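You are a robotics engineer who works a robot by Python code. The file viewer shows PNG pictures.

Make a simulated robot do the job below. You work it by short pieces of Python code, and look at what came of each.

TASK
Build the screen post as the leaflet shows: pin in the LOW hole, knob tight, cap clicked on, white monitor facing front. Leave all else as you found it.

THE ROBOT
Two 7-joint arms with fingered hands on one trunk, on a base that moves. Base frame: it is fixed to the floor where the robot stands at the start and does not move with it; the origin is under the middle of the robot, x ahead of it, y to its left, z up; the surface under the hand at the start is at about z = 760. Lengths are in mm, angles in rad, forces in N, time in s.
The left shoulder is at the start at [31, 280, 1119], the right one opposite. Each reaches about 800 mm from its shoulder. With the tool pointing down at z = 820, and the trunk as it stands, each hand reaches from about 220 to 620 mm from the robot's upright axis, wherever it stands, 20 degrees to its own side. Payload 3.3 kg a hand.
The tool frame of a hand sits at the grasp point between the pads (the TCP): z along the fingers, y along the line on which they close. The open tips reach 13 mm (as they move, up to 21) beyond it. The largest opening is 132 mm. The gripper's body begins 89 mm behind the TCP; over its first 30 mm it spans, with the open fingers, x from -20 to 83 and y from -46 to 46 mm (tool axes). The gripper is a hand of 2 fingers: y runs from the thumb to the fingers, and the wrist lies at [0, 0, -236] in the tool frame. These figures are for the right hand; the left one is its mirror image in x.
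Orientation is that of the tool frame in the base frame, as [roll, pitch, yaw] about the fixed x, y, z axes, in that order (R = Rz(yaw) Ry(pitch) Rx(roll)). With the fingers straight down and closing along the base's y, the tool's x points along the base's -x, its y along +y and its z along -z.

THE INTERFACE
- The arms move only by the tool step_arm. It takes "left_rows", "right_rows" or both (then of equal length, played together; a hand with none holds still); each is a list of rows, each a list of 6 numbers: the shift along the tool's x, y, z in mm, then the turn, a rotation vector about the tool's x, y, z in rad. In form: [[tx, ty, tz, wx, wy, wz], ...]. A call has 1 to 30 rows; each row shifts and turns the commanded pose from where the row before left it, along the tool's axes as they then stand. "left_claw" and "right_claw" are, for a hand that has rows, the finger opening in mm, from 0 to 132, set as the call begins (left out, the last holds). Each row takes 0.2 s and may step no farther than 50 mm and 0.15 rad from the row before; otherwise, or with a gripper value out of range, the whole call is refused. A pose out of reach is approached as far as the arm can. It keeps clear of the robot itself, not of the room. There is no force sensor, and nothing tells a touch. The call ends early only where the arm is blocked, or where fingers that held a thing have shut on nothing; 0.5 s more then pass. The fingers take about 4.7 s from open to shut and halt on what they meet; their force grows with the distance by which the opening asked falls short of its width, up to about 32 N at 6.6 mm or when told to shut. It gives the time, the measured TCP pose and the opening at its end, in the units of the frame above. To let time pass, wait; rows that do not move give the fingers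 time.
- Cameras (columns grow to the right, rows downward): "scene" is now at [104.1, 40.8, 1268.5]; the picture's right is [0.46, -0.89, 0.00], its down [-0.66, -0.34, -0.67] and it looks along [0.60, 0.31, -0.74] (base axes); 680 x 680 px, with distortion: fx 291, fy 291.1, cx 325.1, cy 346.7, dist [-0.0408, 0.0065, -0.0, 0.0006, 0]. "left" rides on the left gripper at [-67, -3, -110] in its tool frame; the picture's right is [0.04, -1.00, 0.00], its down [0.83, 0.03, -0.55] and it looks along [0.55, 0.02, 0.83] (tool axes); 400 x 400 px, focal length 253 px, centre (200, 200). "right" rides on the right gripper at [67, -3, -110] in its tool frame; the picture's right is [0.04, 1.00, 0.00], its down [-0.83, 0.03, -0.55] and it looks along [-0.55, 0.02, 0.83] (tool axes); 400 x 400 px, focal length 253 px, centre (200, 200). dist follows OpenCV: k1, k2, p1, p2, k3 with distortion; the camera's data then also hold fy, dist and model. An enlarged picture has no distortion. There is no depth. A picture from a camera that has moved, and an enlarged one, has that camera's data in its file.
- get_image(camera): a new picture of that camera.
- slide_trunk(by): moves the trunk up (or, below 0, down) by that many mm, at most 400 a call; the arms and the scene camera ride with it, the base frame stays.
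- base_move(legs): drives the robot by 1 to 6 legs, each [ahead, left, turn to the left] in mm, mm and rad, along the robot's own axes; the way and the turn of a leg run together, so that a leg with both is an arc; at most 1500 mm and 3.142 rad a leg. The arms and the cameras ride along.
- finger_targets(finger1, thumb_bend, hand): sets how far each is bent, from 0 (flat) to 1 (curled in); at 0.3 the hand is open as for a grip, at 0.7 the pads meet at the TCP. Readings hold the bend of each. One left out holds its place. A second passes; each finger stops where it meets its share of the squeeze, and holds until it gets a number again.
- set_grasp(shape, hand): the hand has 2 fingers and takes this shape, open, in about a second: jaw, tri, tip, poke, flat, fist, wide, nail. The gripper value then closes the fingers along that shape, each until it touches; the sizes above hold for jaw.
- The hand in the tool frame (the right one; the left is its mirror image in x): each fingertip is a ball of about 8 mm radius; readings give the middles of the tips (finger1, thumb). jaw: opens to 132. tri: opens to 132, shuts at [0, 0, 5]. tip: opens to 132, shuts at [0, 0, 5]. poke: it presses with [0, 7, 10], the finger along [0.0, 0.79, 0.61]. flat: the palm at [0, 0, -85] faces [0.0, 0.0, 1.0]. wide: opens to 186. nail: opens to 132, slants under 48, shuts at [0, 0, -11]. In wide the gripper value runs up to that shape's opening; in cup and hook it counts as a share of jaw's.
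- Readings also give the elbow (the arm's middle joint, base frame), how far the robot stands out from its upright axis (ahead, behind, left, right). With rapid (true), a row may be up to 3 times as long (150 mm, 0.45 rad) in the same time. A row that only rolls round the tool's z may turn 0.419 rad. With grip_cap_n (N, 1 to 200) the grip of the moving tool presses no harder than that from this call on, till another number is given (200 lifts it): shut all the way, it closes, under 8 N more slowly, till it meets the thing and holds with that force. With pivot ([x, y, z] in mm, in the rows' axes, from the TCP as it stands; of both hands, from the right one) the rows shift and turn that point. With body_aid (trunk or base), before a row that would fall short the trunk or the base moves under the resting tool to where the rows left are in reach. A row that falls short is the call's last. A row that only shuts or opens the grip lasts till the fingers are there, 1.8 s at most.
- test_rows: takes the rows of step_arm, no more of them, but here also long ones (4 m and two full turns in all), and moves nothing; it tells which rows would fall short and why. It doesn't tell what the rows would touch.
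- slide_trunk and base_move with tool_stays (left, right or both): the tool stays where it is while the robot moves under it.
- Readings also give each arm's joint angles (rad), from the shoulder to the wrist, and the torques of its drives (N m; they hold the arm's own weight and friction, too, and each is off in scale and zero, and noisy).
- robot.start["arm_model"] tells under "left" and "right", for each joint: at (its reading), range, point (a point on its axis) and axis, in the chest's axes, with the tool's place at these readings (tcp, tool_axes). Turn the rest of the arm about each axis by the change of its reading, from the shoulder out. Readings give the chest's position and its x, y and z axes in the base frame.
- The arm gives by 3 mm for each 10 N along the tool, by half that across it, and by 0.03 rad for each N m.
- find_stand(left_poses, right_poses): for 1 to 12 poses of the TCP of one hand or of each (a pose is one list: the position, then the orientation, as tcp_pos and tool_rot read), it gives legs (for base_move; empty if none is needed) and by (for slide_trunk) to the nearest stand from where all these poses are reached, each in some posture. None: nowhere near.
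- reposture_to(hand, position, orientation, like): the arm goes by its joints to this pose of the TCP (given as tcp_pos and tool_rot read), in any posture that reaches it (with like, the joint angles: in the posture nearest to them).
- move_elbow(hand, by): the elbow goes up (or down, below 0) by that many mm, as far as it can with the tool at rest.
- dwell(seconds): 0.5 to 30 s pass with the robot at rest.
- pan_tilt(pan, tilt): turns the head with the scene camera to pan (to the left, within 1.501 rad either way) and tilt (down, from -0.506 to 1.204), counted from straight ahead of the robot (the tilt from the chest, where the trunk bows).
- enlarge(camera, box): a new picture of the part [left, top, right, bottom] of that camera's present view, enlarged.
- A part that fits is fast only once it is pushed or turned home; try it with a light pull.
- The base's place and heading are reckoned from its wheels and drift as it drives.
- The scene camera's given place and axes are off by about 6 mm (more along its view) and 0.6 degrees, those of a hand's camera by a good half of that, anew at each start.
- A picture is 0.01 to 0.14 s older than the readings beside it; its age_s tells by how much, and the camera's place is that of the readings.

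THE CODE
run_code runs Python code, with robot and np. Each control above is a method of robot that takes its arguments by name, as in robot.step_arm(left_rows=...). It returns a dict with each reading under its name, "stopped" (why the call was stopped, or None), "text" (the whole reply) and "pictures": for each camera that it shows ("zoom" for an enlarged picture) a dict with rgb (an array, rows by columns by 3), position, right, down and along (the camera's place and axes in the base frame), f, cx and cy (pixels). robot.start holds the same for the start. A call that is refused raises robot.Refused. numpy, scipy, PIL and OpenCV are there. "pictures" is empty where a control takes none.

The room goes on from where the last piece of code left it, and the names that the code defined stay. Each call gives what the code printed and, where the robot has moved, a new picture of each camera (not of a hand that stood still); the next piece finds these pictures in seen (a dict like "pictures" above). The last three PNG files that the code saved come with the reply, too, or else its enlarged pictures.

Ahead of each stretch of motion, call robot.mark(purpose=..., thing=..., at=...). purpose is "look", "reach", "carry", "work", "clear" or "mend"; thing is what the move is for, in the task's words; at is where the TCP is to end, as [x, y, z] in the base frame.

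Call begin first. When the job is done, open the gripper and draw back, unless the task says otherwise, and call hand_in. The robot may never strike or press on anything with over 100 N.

Request:
begin()

```text
The code runs in /workdir/runs/start0.
time: 0.0
left_tcp_pos: [169.4, 607.9, 938.9]
left_tool_rot: [-3.14, -0.004, 3.141]
left_gripper_width: 131.8
left_shape: jaw
left_bend: [0.3, 0.3]
left_fingertips: [[0.0, 74.0, 5.4], [0.3, -75.7, 5.0]]
left_joint angles: [2.248, 0.363, 1.419, 1.888, 1.283, 0.515, -2.372]
left_joint torques: [9.38, -4.38, -4.12, -1.78, 0.04, -0.03, 0.02]
left_elbow: [241.6, 410.0, 1275.1]
right_tcp_pos: [283.2, -8.6, 947.7]
right_tool_rot: [-3.138, -0.001, -3.141]
right_gripper_width: 131.7
right_shape: jaw
right_bend: [0.3, 0.3]
right_fingertips: [[0.2, 74.1, 4.4], [0.2, -74.3, 5.1]]
right_joint angles: [2.115, -0.113, -1.52, 1.759, -1.461, 0.475, 1.913]
right_joint torques: [10.15, 3.12, 5.44, -2.62, -0.04, 0.02, -0.1]
right_elbow: [282.7, -218.9, 1253.5]
trunk travel left (down, up): [-401.0, 360.0]
robot x, y, heading: [3.1, -2.1, -0.002]
stands out: [357.0, 280.0, 690.0, 335.0]
chest position: [13.8, 1.4, 1119.6]
chest axes: [[0.9985, -0.0001, -0.0549], [0.0, 1.0, -0.0023], [0.0549, 0.0023, 0.9985]]
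head pan, tilt: [0.475, 0.833]
at 0 s; pictures: scene, right, left
```

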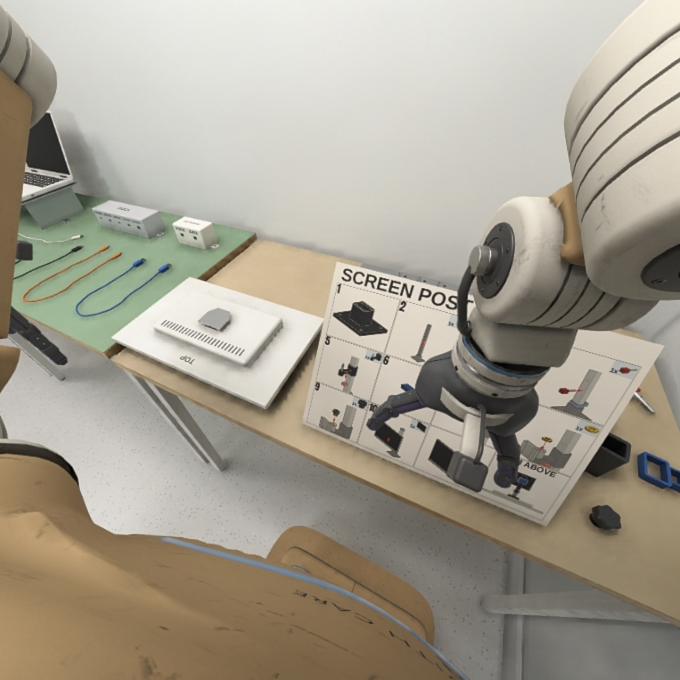

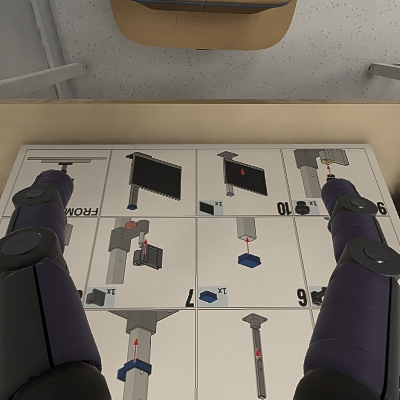

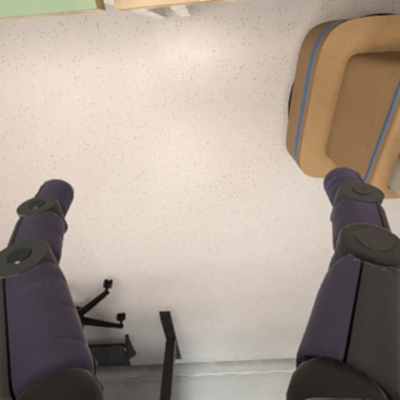

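```python
print(robot.start.keys())
print(robot.start["arm_model"])
from PIL import Image
def save(p,name):
    Image.fromarray(p['rgb']).save(name)
r=robot.enlarge(camera="scene", box=[290,250,500,460]); save(r['pictures']['zoom'],'a.png')
r=robot.enlarge(camera="right", box=[50,130,350,400]); 
Image.fromarray(r['pictures']['zoom']['rgb'][::-1,::-1]).save('b.png')
r=robot.enlarge(camera="scene", box=[470,340,680,550]); save(r['pictures']['zoom'],'c.png')
print({k:v for k,v in r['pictures']['zoom'].items() if k!='rgb'}, r['pictures']['zoom']['rgb'].shape)
print(r['text'])
```

```text
dict_keys(['stopped', 'text', 'time', 'left_tcp_pos', 'left_tool_rot', 'left_gripper_width', 'left_shape', 'left_bend', 'left_fingertips', 'left_joint angles', 'left_joint torques', 'left_elbow', 'right_tcp_pos', 'right_tool_rot', 'right_gripper_width', 'right_shape', 'right_bend', 'right_fingertips', 'right_joint angles', 'right_joint torques', 'right_elbow', 'trunk travel left (down, up)', 'robot x, y, heading', 'stands out', 'chest position', 'chest axes', 'head pan, tilt', 'pictures', 'arm_model'])
{'left': {'at': [2.24729, 0.36233, 1.41843, 1.88827, 1.28212, 0.51487, -2.37278], 'range': [[-1.15192, 2.96706], [-0.40143, 2.56563], [-2.56563, 2.56563], [0.03491, 2.51327], [-1.46608, 1.46608], [-2.00713, 2.00713], [-3.00197, 3.00197]], 'point': [[16.4, 211.6, 1.3], [16.4, 277.7, 1.4], [79.9, 308.5, 52.8], [217.8, 406.7, 170.0], [119.9, 576.5, 129.7], [147.6, 601.7, 69.7], [150.7, 601.8, 14.8]], 'axis': [[0.0001, -1.0, -0.0023], [-0.6285, -0.0018, 0.7778], [-0.7273, -0.3532, -0.5885], [-0.5793, -0.1438, 0.8023], [-0.5761, -0.6241, -0.5279], [-0.7177, 0.6953, -0.0388], [-0.0569, -0.003, 0.9984]], 'slides': [False, False, False, False, False, False, False], 'tcp': [161.0, 602.4, -166.3], 'tool_axes':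 [[-0.9984, 0.0, -0.0569], [-0.0002, 1.0, 0.003], [0.0569, 0.003, -0.9984]]}, 'right': {'at': [2.11482, -0.11327, -1.52088, 1.75947, -1.46067, 0.47543, 1.91218], 'range': [[-1.15192, 2.96706], [-0.40143, 2.56563], [-2.56563, 2.56563], [0.03491, 2.51327], [-1.46608, 1.46608], [-2.00713, 2.00713], [-3.00197, 3.00197]], 'point': [[16.4, -216.7, 0.3], [16.5, -282.7, 0.2], [90.6, -273.0, 45.4], [260.1, -222.1, 150.4], [227.6, -24.8, 142.8], [261.7, -13.8, 81.8], [264.8, -13.6, 26.8]], 'axis': [[0.0001, -1.0, -0.0023], [0.5203, 0.002, -0.854], [0.8485, 0.112, 0.5173], [-0.5149, -0.0516, 0.8557], [0.8104, 0.2962, 0.5055], [-0.3345, 0.9423, -0.0159], [0.0568, 0.0033, -0.9984]], 'slides': [False, False, False, False, False, False, False], 'tcp': [275.1, -13.0, -154.2], 'tool_axes': [[-0.9984, 0.0, -0.0568], [-0.0002, 1.0, 0.0033], [0.0568, 0.0033, -0.9984]]}}
{'position': array([ 104.1,   40.8, 1268.5]), 'right': array([ 4.579e-01, -8.890e-01,  6.000e-04]), 'down': array([-0.6599, -0.3403, -0.6699]), 'along': array([ 0.5958,  0.3064, -0.7424]), 'f': 861.4, 'cx': -433.0, 'cy': 31.5, 'age_s': 0.041} (680, 680, 3)
2.96 times; it has an f, cx and cy of its own
at 0 s; pictures: a.png, b.png, c.png
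```

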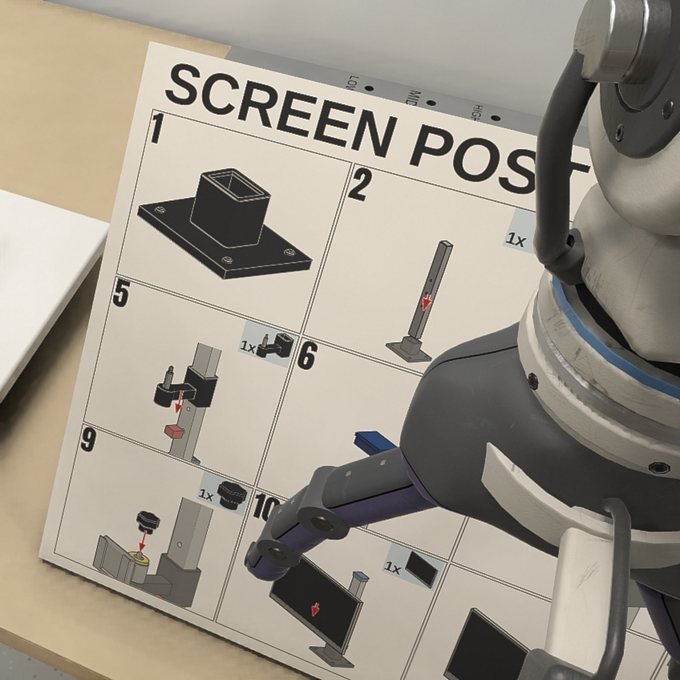

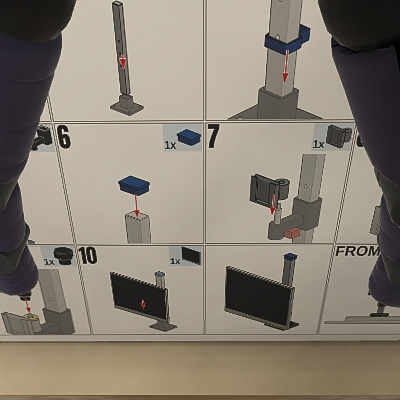

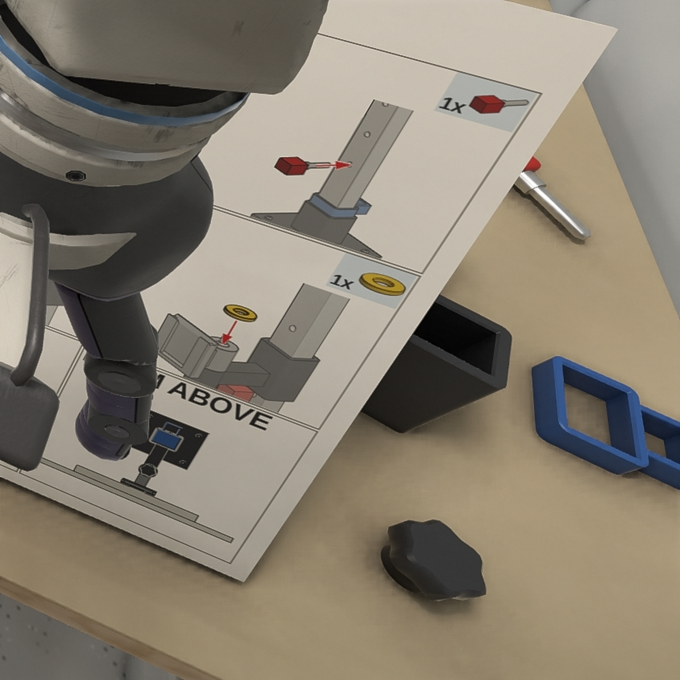

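```python
robot.mark(purpose="look", thing="parts of the screen post", at=[283,-9,948])
r=robot.pan_tilt(pan=-0.55, tilt=0.8)
print(r['text'])
```

```text
time: 1.7
left_tcp_pos: [169.4, 607.8, 938.8]
left_tool_rot: [-3.138, -0.004, 3.141]
left_gripper_width: 131.8
left_shape: jaw
left_bend: [0.3, 0.3]
left_fingertips: [[0.0, 74.0, 5.4], [0.3, -75.7, 5.0]]
left_joint angles: [2.246, 0.363, 1.419, 1.887, 1.283, 0.517, -2.372]
left_joint torques: [9.43, -4.25, -4.16, -1.56, 0.02, -0.07, 0.03]
left_elbow: [238.1, 409.1, 1274.1]
right_tcp_pos: [283.4, -8.5, 947.4]
right_tool_rot: [-3.138, -0.001, -3.141]
right_gripper_width: 131.7
right_shape: jaw
right_bend: [0.3, 0.3]
right_fingertips: [[0.2, 74.1, 4.4], [0.2, -74.3, 5.1]]
right_joint angles: [2.115, -0.115, -1.522, 1.756, -1.461, 0.476, 1.909]
right_joint torques: [10.11, 3.19, 5.43, -2.51, -0.05, 0.03, -0.1]
right_elbow: [282.7, -218.9, 1253.5]
trunk travel left (down, up): [-401.0, 360.0]
robot x, y, heading: [3.1, -2.1, -0.002]
stands out: [357.0, 280.0, 690.0, 335.0]
chest position: [13.8, 1.4, 1119.6]
chest axes: [[0.9985, -0.0001, -0.0549], [0.0, 1.0, -0.0022], [0.0549, 0.0022, 0.9985]]
head pan, tilt: [-0.55, 0.799]
at 2 s; pictures: scene
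```

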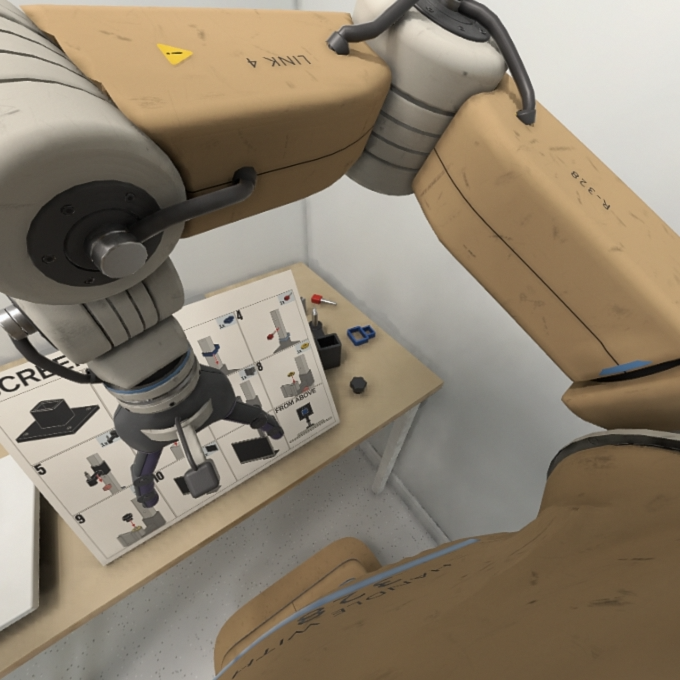

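```python
import cv2
from scipy.spatial.transform import Rotation as Rot
np.set_printoptions(precision=3, suppress=True)
def ray(p,u,v):
    if 'dist' in p and p.get('dist') is not None:
        K=np.array([[p['f'],0,p['cx']],[0,p.get('fy',p['f']),p['cy']],[0,0,1.]])
        x,y=cv2.undistortPoints(np.array([[[u,v]]],float),K,np.array(p['dist'],float))[0,0]
    else:
        x=(u-p['cx'])/p['f']; y=(v-p['cy'])/p['f']
    d=np.array(p['right'])*x+np.array(p['down'])*y+np.array(p['along'])
    return np.array(p['position'],float), d/np.linalg.norm(d)
def onz(p,u,v,z):
    o,d=ray(p,u,v); return o+d*(z-o[2])/d[2]
def onplane(p,u,v,pt,n):
    o,d=ray(p,u,v); n=np.array(n,float); return o+d*((np.array(pt)-o)@n)/(d@n)
def proj(p,X):
    X=np.array(X,float)-np.array(p['position'])
    x=X@np.array(p['right']); y=X@np.array(p['down']); z=X@np.array(p['along'])
    x=x/z;y=y/z
    if 'dist' in p and p.get('dist') is not None:
        k1,k2,p1,p2,k3=p['dist']; r2=x*x+y*y; s=1+k1*r2+k2*r2*r2+k3*r2**3
        x,y=x*s+2*p1*x*y+p2*(r2+2*x*x), y*s+p1*(r2+2*y*y)+2*p2*x*y
    return np.stack([p['f']*x+p['cx'], p.get('fy',p['f'])*y+p['cy']],-1)
def tri(*obs):
    A=np.zeros((3,3));b=np.zeros(3);rs=[]
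    for p,u,v in obs:
        o,d=ray(p,u,v); M=np.eye(3)-np.outer(d,d); A+=M;b+=M@o; rs.append((o,M))
    X=np.linalg.solve(A,b)
    return X,[round(float(np.linalg.norm(M@(X-o))),1) for o,M in rs]
s0=robot.start['pictures']['scene']; s1=seen['scene']; r0=robot.start['pictures']['right']
print({k:v for k,v in s1.items() if k!='rgb'})
for n,uv in dict(fr=(442,382),br=(305,263),front=(0,672),leafBL=(106,565),leafBR=(341,424),knob=(358,386),pin=(322,301)).items(): print(n,onz(s1,*uv,760))
for n,uv in dict(fl=(112,357),bl=(257,238),leafBL=(303,423),leafBR=(546,526),m1=(112,337),m2=(190,277),m3=(323,319),m4=(266,407)).items(): print(n,onz(s0,*uv,760))
print('leaf TR',tri((s0,663,347),(s1,291,269)))
print('leaf BR',tri((s0,546,526),(s1,341,424),(r0,23,145)))
print('leaf BL',tri((s0,303,423),(s1,106,565),(r0,371,144)))
print('wall floor',onz(s1,445,540,0),onz(s1,365,450,0))
r=robot.enlarge(camera="scene", box=[270,270,400,400]); save(r['pictures']['zoom'],'a.png')
r=robot.enlarge(camera="scene", box=[170,270,350,450]); save(r['pictures']['zoom'],'b.png')
```

```text
{'position': array([ 102.6,  -41.5, 1271.5]), 'right': array([-0.522, -0.853,  0.004]), 'down': array([-0.614,  0.373, -0.696]), 'along': array([ 0.592, -0.366, -0.718]), 'f': 291.0, 'cx': 325.1, 'cy': 346.7, 'fy': 291.1, 'dist': array([-0.041,  0.006, -0.   ,  0.001,  0.   ]), 'model': 'radial', 'age_s': 0.052}
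fr [ 297.741 -465.727  760.   ]
br [ 898.395 -450.917  760.   ]
front [261.873 320.662 760.   ]
leafBL [313.937 199.551 760.   ]
leafBR [ 329.079 -218.798  760.   ]
knob [ 386.076 -300.986  760.   ]
pin [ 685.617 -390.406  760.   ]
fl [255.895 677.129 760.   ]
bl [867.477 708.998 760.   ]
leafBL [318.548 198.397 760.   ]
leafBR [ 336.619 -223.922  760.   ]
m1 [298.547 735.586 760.   ]
m2 [577.631 747.349 760.   ]
m3 [595.122 299.47  760.   ]
m4 [314.721 281.215 760.   ]
leaf TR (array([ 472.42 , -206.731, 1030.908]), [0.1, 0.1])
leaf BR (array([ 330.259, -216.29 ,  772.205]), [1.2, 6.1, 5.3])
leaf BL (array([315.765, 197.107, 766.289]), [0.7, 4.1, 4.0])
wall floor [  54.355 -545.367    0.   ] [ 498.779 -502.339    0.   ]
at 2 s; pictures: a.png, b.png
```

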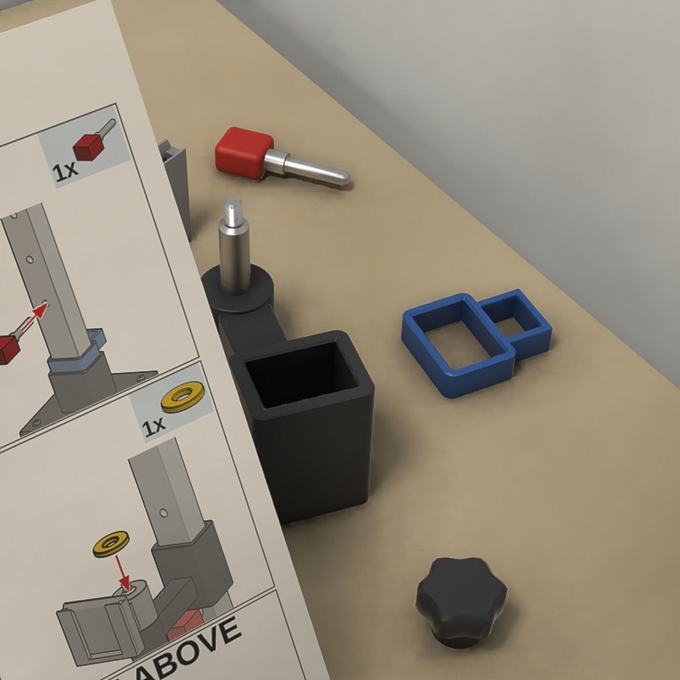

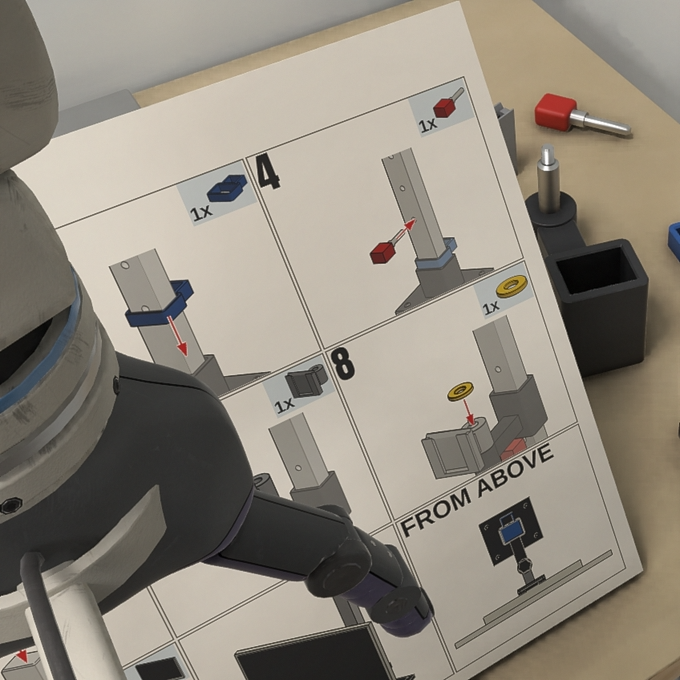

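```python
from scipy.optimize import least_squares
def leaf(q):
    x,y,z,yaw,t,w,h=q
    ex=np.array([np.sin(yaw),-np.cos(yaw),0]); ez=np.array([np.cos(yaw)*np.cos(t),np.sin(yaw)*np.cos(t),np.sin(t)])
    BL=np.array([x,y,z]); return BL,BL+w*ex,BL+w*ex+h*ez,BL+h*ez
def res(q):
    BL,BR,TR,TL=leaf(q)
    return np.concatenate([proj(s0,BL)-(303,423),proj(s0,BR)-(546,526),proj(s0,TR)-(663,347),proj(s0,TL)-(335,262),proj(s1,BL)-(106,565),proj(s1,BR)-(341,424),proj(s1,TR)-(291,269),proj(r0,BL)-(371,144),proj(r0,BR)-(23,145)])
o=least_squares(res,[316,197,765,0,1,420,297]);print(o.x,o.fun);print(leaf(o.x))
print('knob',tri((s0,606,517),(s1,359,384)))
print('pin tip',tri((s0,654,411),(s1,336,304)))
print('stands', robot.start['stands out'])
```

```text
[317.01  199.77  763.146   0.046   1.053 421.782 299.277] [-1.135 -0.455 -0.488 -1.061 -0.064 -0.015  1.593  0.354 -1.485 -2.469
 -0.811 -4.322  1.476 -0.504  0.439 -3.252  1.135 -2.563]
(array([317.01 , 199.77 , 763.146]), array([ 336.411, -221.565,  763.146]), array([ 484.409, -214.75 , 1023.179]), array([ 465.008,  206.585, 1023.179]))
knob (array([ 376.071, -292.548,  786.634]), [1.5, 1.5])
pin tip (array([ 625.27 , -396.777,  789.732]), [3.0, 3.0])
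stands [357.0, 280.0, 690.0, 335.0]
at 2 s; pictures: none, as the robot has not moved
```

```python
r=robot.enlarge(camera="scene", box=[320,360,560,600]); z1=r['pictures']['zoom']; save(z1,'a.png')
r=robot.enlarge(camera="scene", box=[180,170,420,410]); z2=r['pictures']['zoom']; save(z2,'b.png')
```

```text
at 2 s; pictures: a.png, b.png
```

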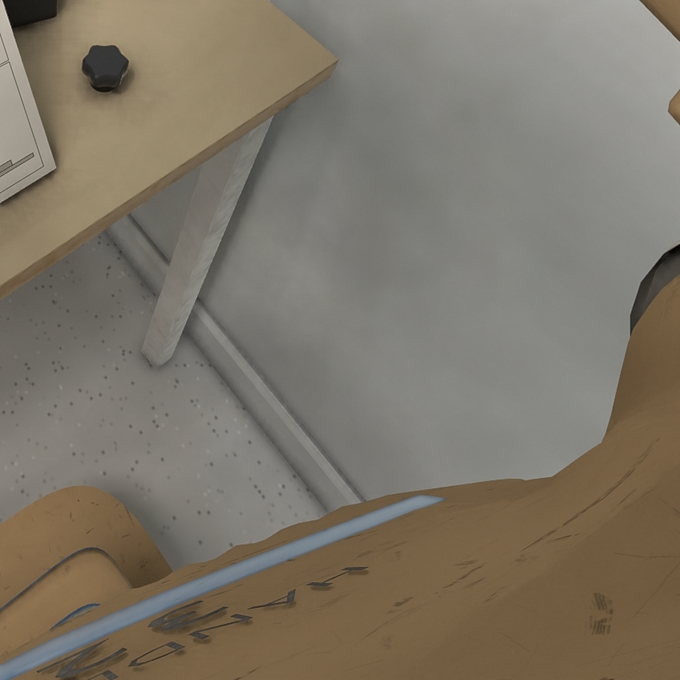

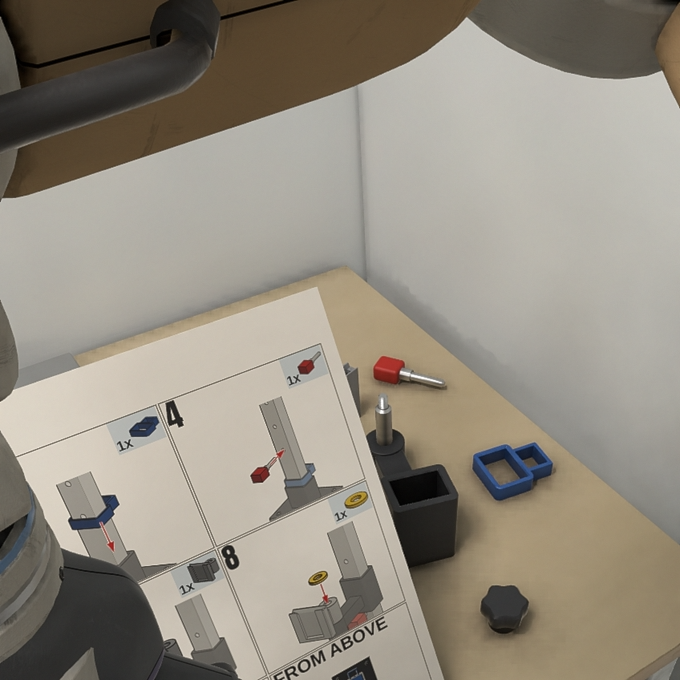

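```python
print(onz(z1,322,510,0),onz(z1,108,235,0),onz(z1,195,340,0), 'leg',onz(z1,158,364,0))
print('table corner',onz(z1,338,62,762),onz(z2,347,266,762))
o_,d_=ray(z2,360,120); print(o_,d_)
for yy in (-500,-520,-540): print(o_+d_*(yy-o_[1])/d_[1])
r=robot.test_rows(right_rows=[[0,-250,-100,0,0,0]]); print(r['text'])
print(r.keys())
r=robot.find_stand(right_poses=[[830,0,790,np.pi,0,np.pi/2]]); print(r['text'])
r=robot.find_stand(right_poses=[[650,-380,780,np.pi,0,np.pi]]); print(r['text'])
```

```text
[  61.024 -506.51     0.   ] [ 525.176 -489.354    0.   ] [ 318.359 -503.81     0.   ] leg [ 321.004 -433.331    0.   ]
table corner [ 293.154 -466.162  762.   ] [ 908.009 -443.358  762.   ]
[ 102.6  -41.5 1271.5] [ 0.827 -0.44  -0.351]
[ 964.836 -500.     905.743]
[1002.447 -520.     889.789]
[1040.058 -540.     873.834]
every row is in reach
right fingertips at the last pose, as now bent (base frame): [[282.0, -186.0, 1044.0], [282.0, -334.0, 1044.0]]
dict_keys(['stopped', 'text', 'every row is in reach', 'right fingertips at the last pose, as now bent (base frame)', 'pictures'])
legs: [[150.0, -75.0, 0.0], [0.0, 0.0, 1.571]]
by: 0.0
legs: [[150.0, -75.0, 0.0], [0.0, 0.0, 0.262]]
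by: 0.0
at 2 s; pictures: scene
```

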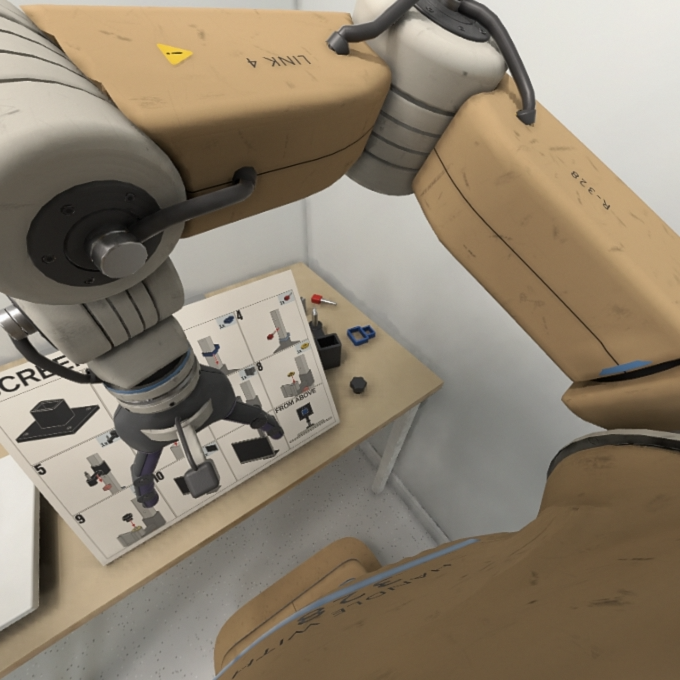

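```python
AM=robot.start['arm_model']
def Rm(rpy): return Rot.from_euler('xyz',rpy).as_matrix()
def fk_chest(side,q):
    m=AM[side]; R=np.eye(3); t=np.zeros(3); pts=[]; axs=[]
    for i in range(7):
        p=R@np.array(m['point'][i])+t; a=R@np.array(m['axis'][i]); a/=np.linalg.norm(a)
        pts.append(p); axs.append(a)
        Ri=Rot.from_rotvec(a*(q[i]-m['at'][i])).as_matrix()
        R=Ri@R; t=Ri@(t-p)+p
    return R@np.array(m['tcp'])+t, R@np.array(m['tool_axes']).T, np.array(pts), np.array(axs)
last=robot.start
def brief(r):
    global last
    if 'left_tcp_pos' in r: last=r
    print('stopped:',r['stopped'],'t',r.get('time'))
    for s in ('left','right'):
        print(s,r[s+'_tcp_pos'],r[s+'_tool_rot'],'w',r[s+'_gripper_width'],'elb',r[s+'_elbow'],'\n   q',r[s+'_joint angles'],'tq',r[s+'_joint torques'])
    print('base',r['robot x, y, heading'],'chest',r['chest position'],r['chest axes'][0],'trunk',r['trunk travel left (down, up)'],'out',r['stands out'])
robot.mark(purpose="look", thing="foot and parts behind the leaflet", at=[283,-9,1248])
r=robot.slide_trunk(by=300); brief(r)
r=robot.pan_tilt(pan=-0.1, tilt=0.9)
```

```text
stopped: None t 5.8
left [169.8, 607.2, 1238.8] [-3.138, -0.004, 3.141] w 131.8 elb [246.2, 414.7, 1552.5] 
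   q [2.068, 0.379, 1.353, 1.838, 1.463, 0.447, -2.29] tq [10.8, -4.05, -4.45, -0.99, 0.14, 0.02, 0.0]
right [283.2, -8.0, 1247.7] [-3.138, -0.002, -3.141] w 131.7 elb [273.8, -214.9, 1554.0] 
   q [2.059, -0.112, -1.545, 1.721, -1.459, 0.475, 1.866] tq [10.79, 3.61, 5.66, -2.44, -0.12, 0.1, -0.1]
base [3.1, -2.1, -0.002] chest [3.9, 4.3, 1419.9] [1.0, 0.0, -0.0037] trunk [-701.0, 60.0] out [346.0, 280.0, 690.0, 335.0]
at 7 s; pictures: scene, right, left
```

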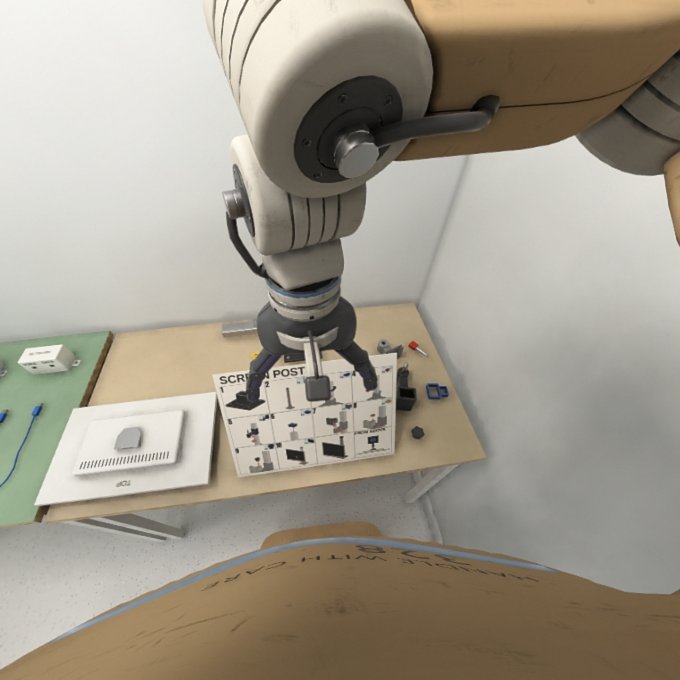

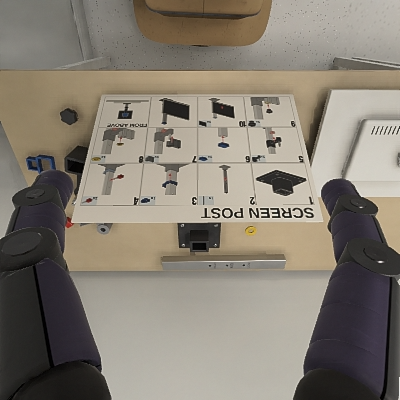

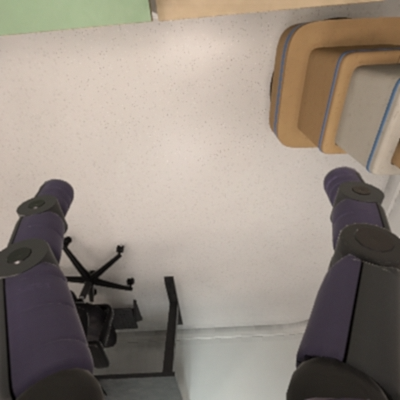

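```python
s2=seen['scene']; r2=seen['right']
def zoom(cam,box,name=None,flip=False,scale=None):
    p=robot.enlarge(camera=cam, box=[int(b) for b in box])['pictures']['zoom']
    if name:
        im=p['rgb'][::-1,::-1] if flip else p['rgb']
        im=Image.fromarray(np.ascontiguousarray(im))
        if scale: im=im.resize((int(im.width*scale),int(im.height*scale)),Image.LANCZOS)
        im.save(name)
    return p
za=zoom('right',[150,170,300,320],'a.png',scale=2)
zb=zoom('scene',[350,325,465,440],'b.png')
zc=zoom('scene',[30,370,230,570],'c.png')
```

```text
at 7 s; pictures: a.png, b.png, c.png
```

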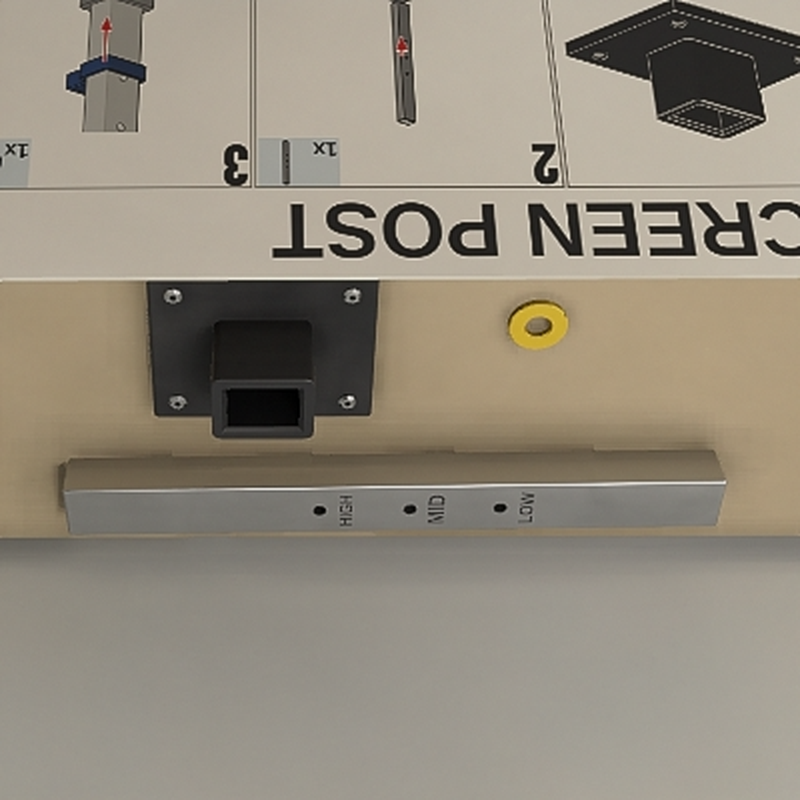

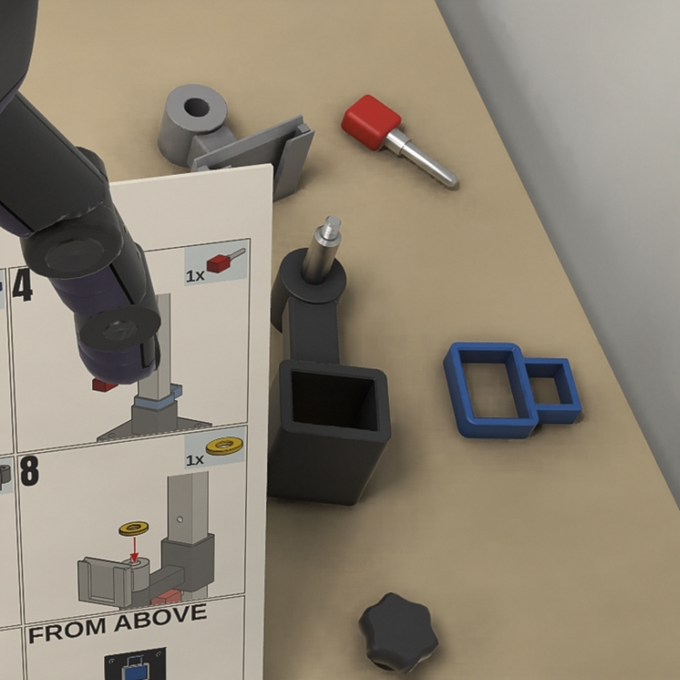

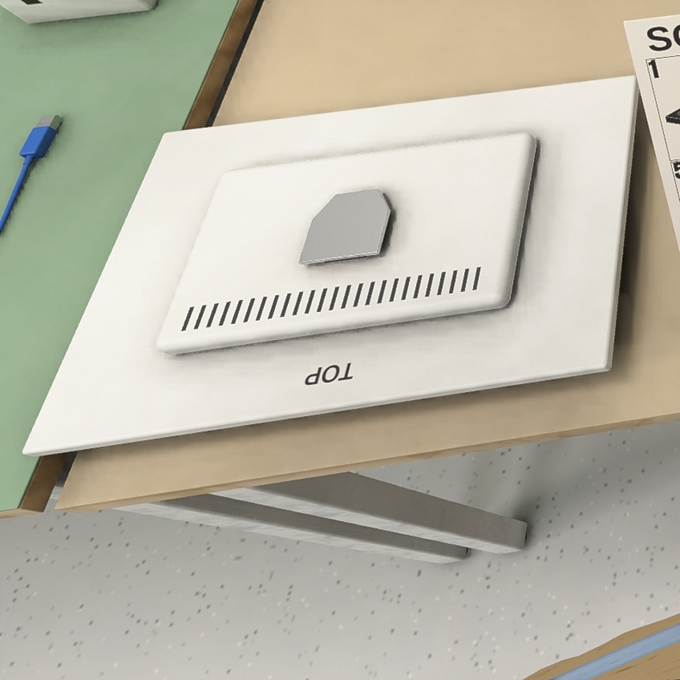

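```python
BL,BR,TR,TL=leaf(o.x)
def rect(cam,p0,u0,u1,v0,v1,ppm=6):
    # u from left, v from top as fraction
    P=lambda u,v: TL+np.multiply.outer(u,(TR-TL))+np.multiply.outer(v,(BL-TL))
    c=proj(p0,np.array([P(u,v) for u in (u0,u1) for v in (v0,v1)]))
    lo=c.min(0)-3;hi=c.max(0)+3; m=(lo+hi)/2; h=(hi-lo).max()/2
    z=zoom(cam,[m[0]-h,m[1]-h,m[0]+h,m[1]+h])
    U,V=np.meshgrid(np.linspace(u0,u1,int((u1-u0)*420*ppm)),np.linspace(v0,v1,int((v1-v0)*297*ppm)))
    mp=proj(z,P(U,V)).astype(np.float32)
    return cv2.remap(z['rgb'],mp[...,0],mp[...,1],cv2.INTER_CUBIC)
rows=[]
for j,(v0,v1) in enumerate([(0.08,0.42),(0.37,0.71),(0.66,1.0)]):
    ims=[rect('right' if j==0 else 'scene',r2 if j==0 else s2,0.0+i*0.24,0.27+i*0.24,v0,v1,4) for i in range(4)]
    Image.fromarray(np.hstack(ims)).save('abc'[j]+'.png')
```

```text
at 7 s; pictures: a.png, b.png, c.png
```

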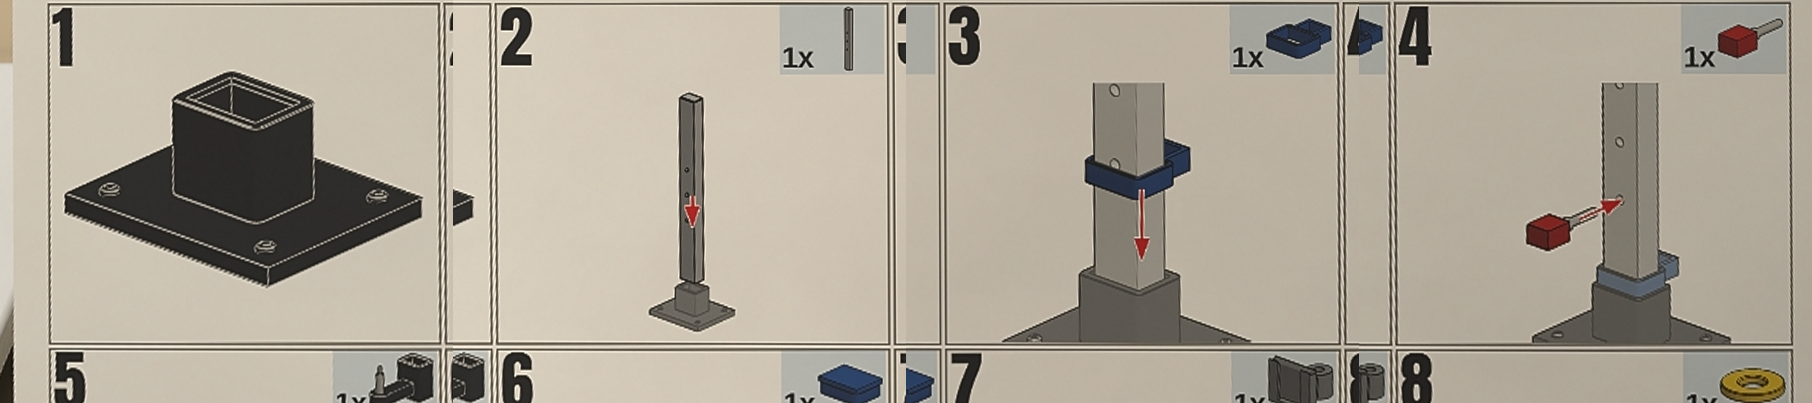

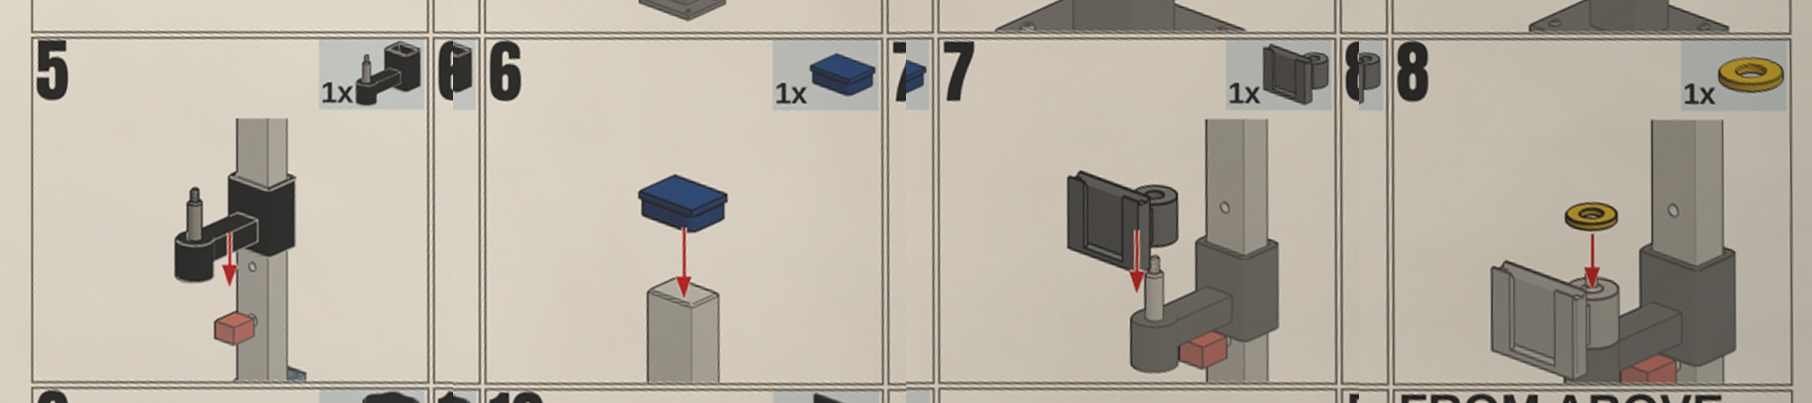

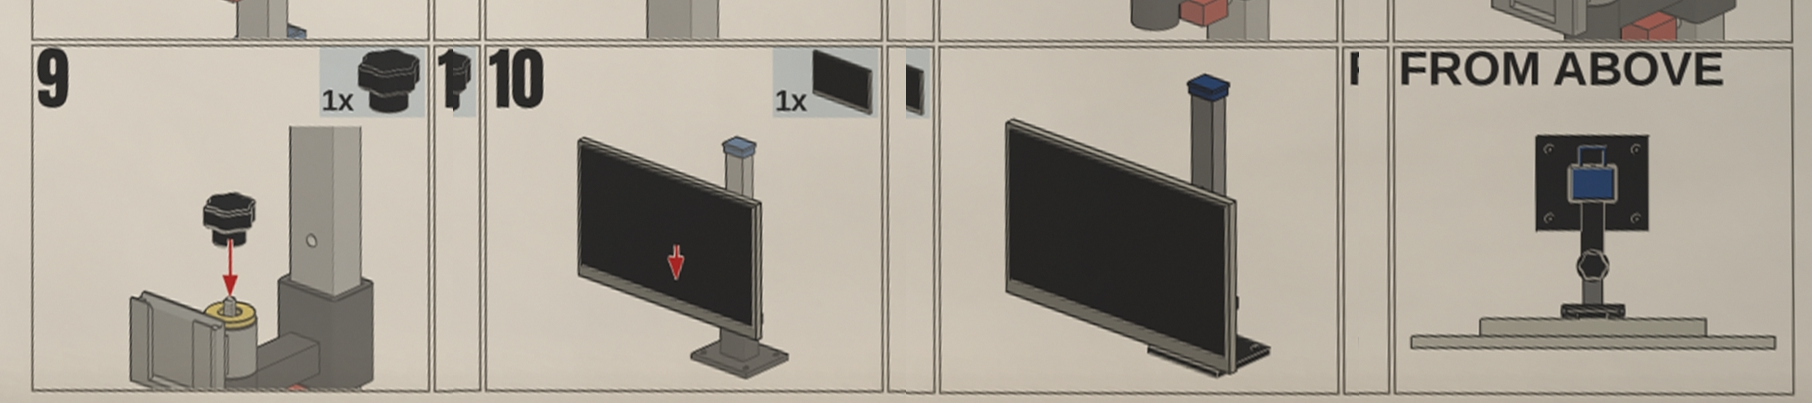

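```python
for n,uv,z in [('scr1',(172,296),772),('scr2',(352,296),772),('scr3',(177,402),772),('scr4',(348,401),772),('plate b1',(154,416),770),('plate b2',(372,414),770),('sock bot1',(214,321),770),('sock bot2',(313,321),770),
 ('sock top',(212,380),820),('sock top',(314,380),820),('sock top',(213,438),820),('sock top',(313,437),820),('washer',(538,326),765),
 ('post bot',(70,459),760),('post bot',(716,450),760),('post top',(65,491),790),('post top',(726,483),790),('post top',(72,533),790),('post top',(716,525),790),('H',(319,511),790),('M',(409,509),790),('L',(500,508),790)]:
    print(n,onz(za,uv[0]/2,uv[1]/2,z))
for n,uv,z in [('m1',(23,452),810),('m2',(166,131),810),('m3',(636,76),810),('m4',(611,369),810)]: print(n,onz(zc,*uv,z))
print(tri((zc,23,452),(s0,112,337)),tri((zc,166,131),(s0,190,277)),tri((zc,611,369),(s0,266,407),(r2,331,90)))
zd=zoom('scene',[205,300,315,410],'a.png')
ze=zoom('right',[20,100,160,240],'b.png',scale=2,flip=True)
zf=zoom('right',[290,60,400,200],'c.png',scale=2,flip=True)
```

```text
scr1 [697.297 -44.382 772.   ]
scr2 [692.904  56.    772.   ]
scr3 [777.825 -41.2   772.   ]
scr4 [772.566  59.746 772.   ]
plate b1 [791.762 -54.998 770.   ]
plate b2 [784.375  75.089 770.   ]
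sock bot1 [716.158 -20.624 770.   ]
sock bot2 [713.697  35.515 770.   ]
sock top [714.864 -19.964 820.   ]
sock top [712.458  34.67  820.   ]
sock top [758.064 -18.581 820.   ]
sock top [754.848  36.706 820.   ]
washer [716.009 165.043 765.   ]
post bot [ 840.715 -108.273  760.   ]
post bot [815.128 291.878 760.   ]
post top [ 836.71  -107.409  790.   ]
post top [812.21 288.93 790.  ]
post top [ 873.852 -104.609  790.   ]
post top [848.954 291.247 790.   ]
H [847.357  46.771 790.   ]
M [843.154 101.427 790.   ]
L [839.812 156.654 790.   ]
m1 [278.356 671.865 810.   ]
m2 [533.806 682.334 810.   ]
m3 [548.871 270.9   810.   ]
m4 [292.422 256.57  810.   ]
(array([281.497, 678.968, 801.696]), [1.2, 1.2]) (array([539.072, 690.178, 801.243]), [0.2, 0.2]) (array([302.587, 266.801, 786.721]), [4.3, 1.8, 3.0])
at 7 s; pictures: a.png, b.png, c.png
```

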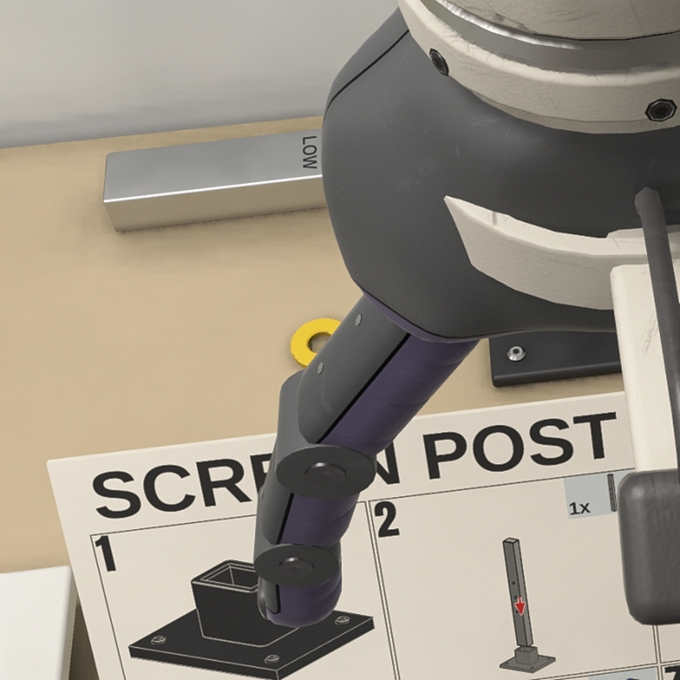

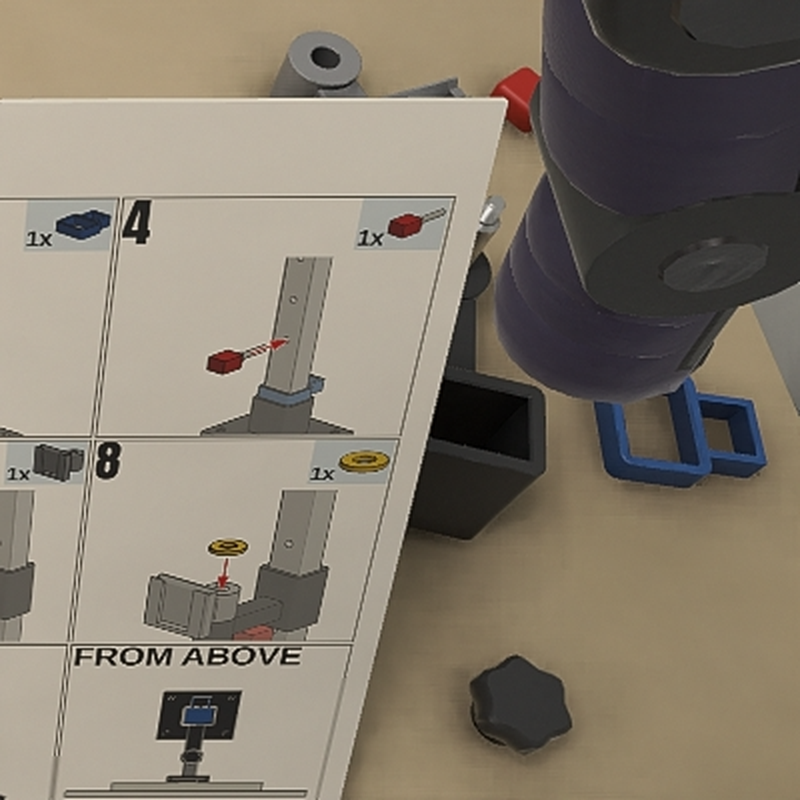

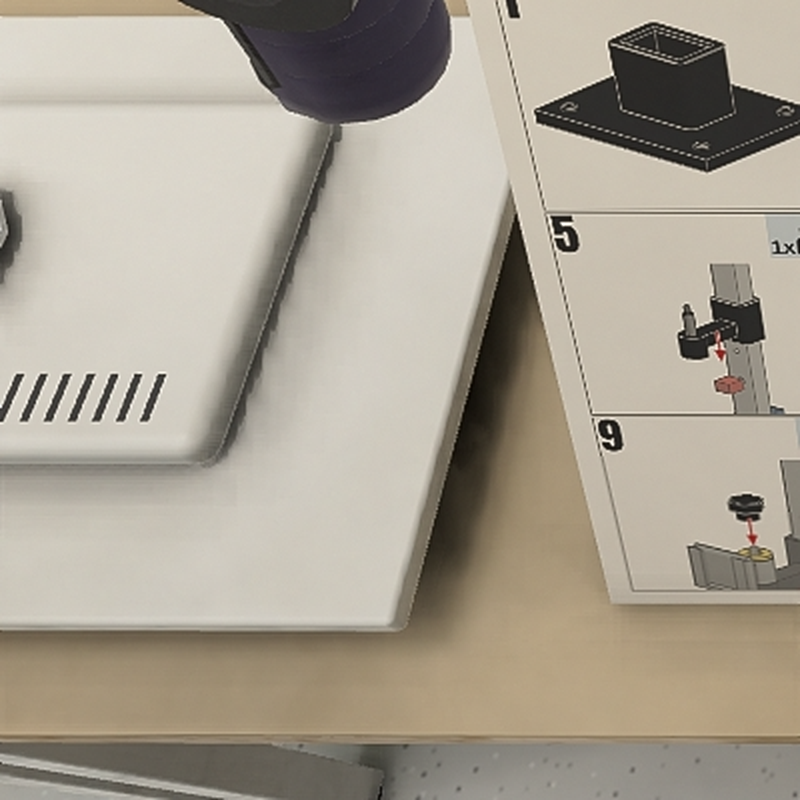

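```python
l2=seen['left']; l0=robot.start['pictures']['left']
zl=zoom('left',[220,0,400,180],'a.png',scale=2)
zr=zoom('right',[110,0,290,180],'b.png',scale=2)
Image.fromarray(l0['rgb'][0:220,200:400]).resize((800,880),Image.LANCZOS).save('c.png')
print(l2['position'],l2['along'],l2['right'],l2['down'])
```

```text
[ 236.8  603.4 1349. ] [-0.554  0.021 -0.833] [-0.042 -0.999  0.002] [-0.832  0.036  0.554]
at 7 s; pictures: a.png, b.png, c.png
```

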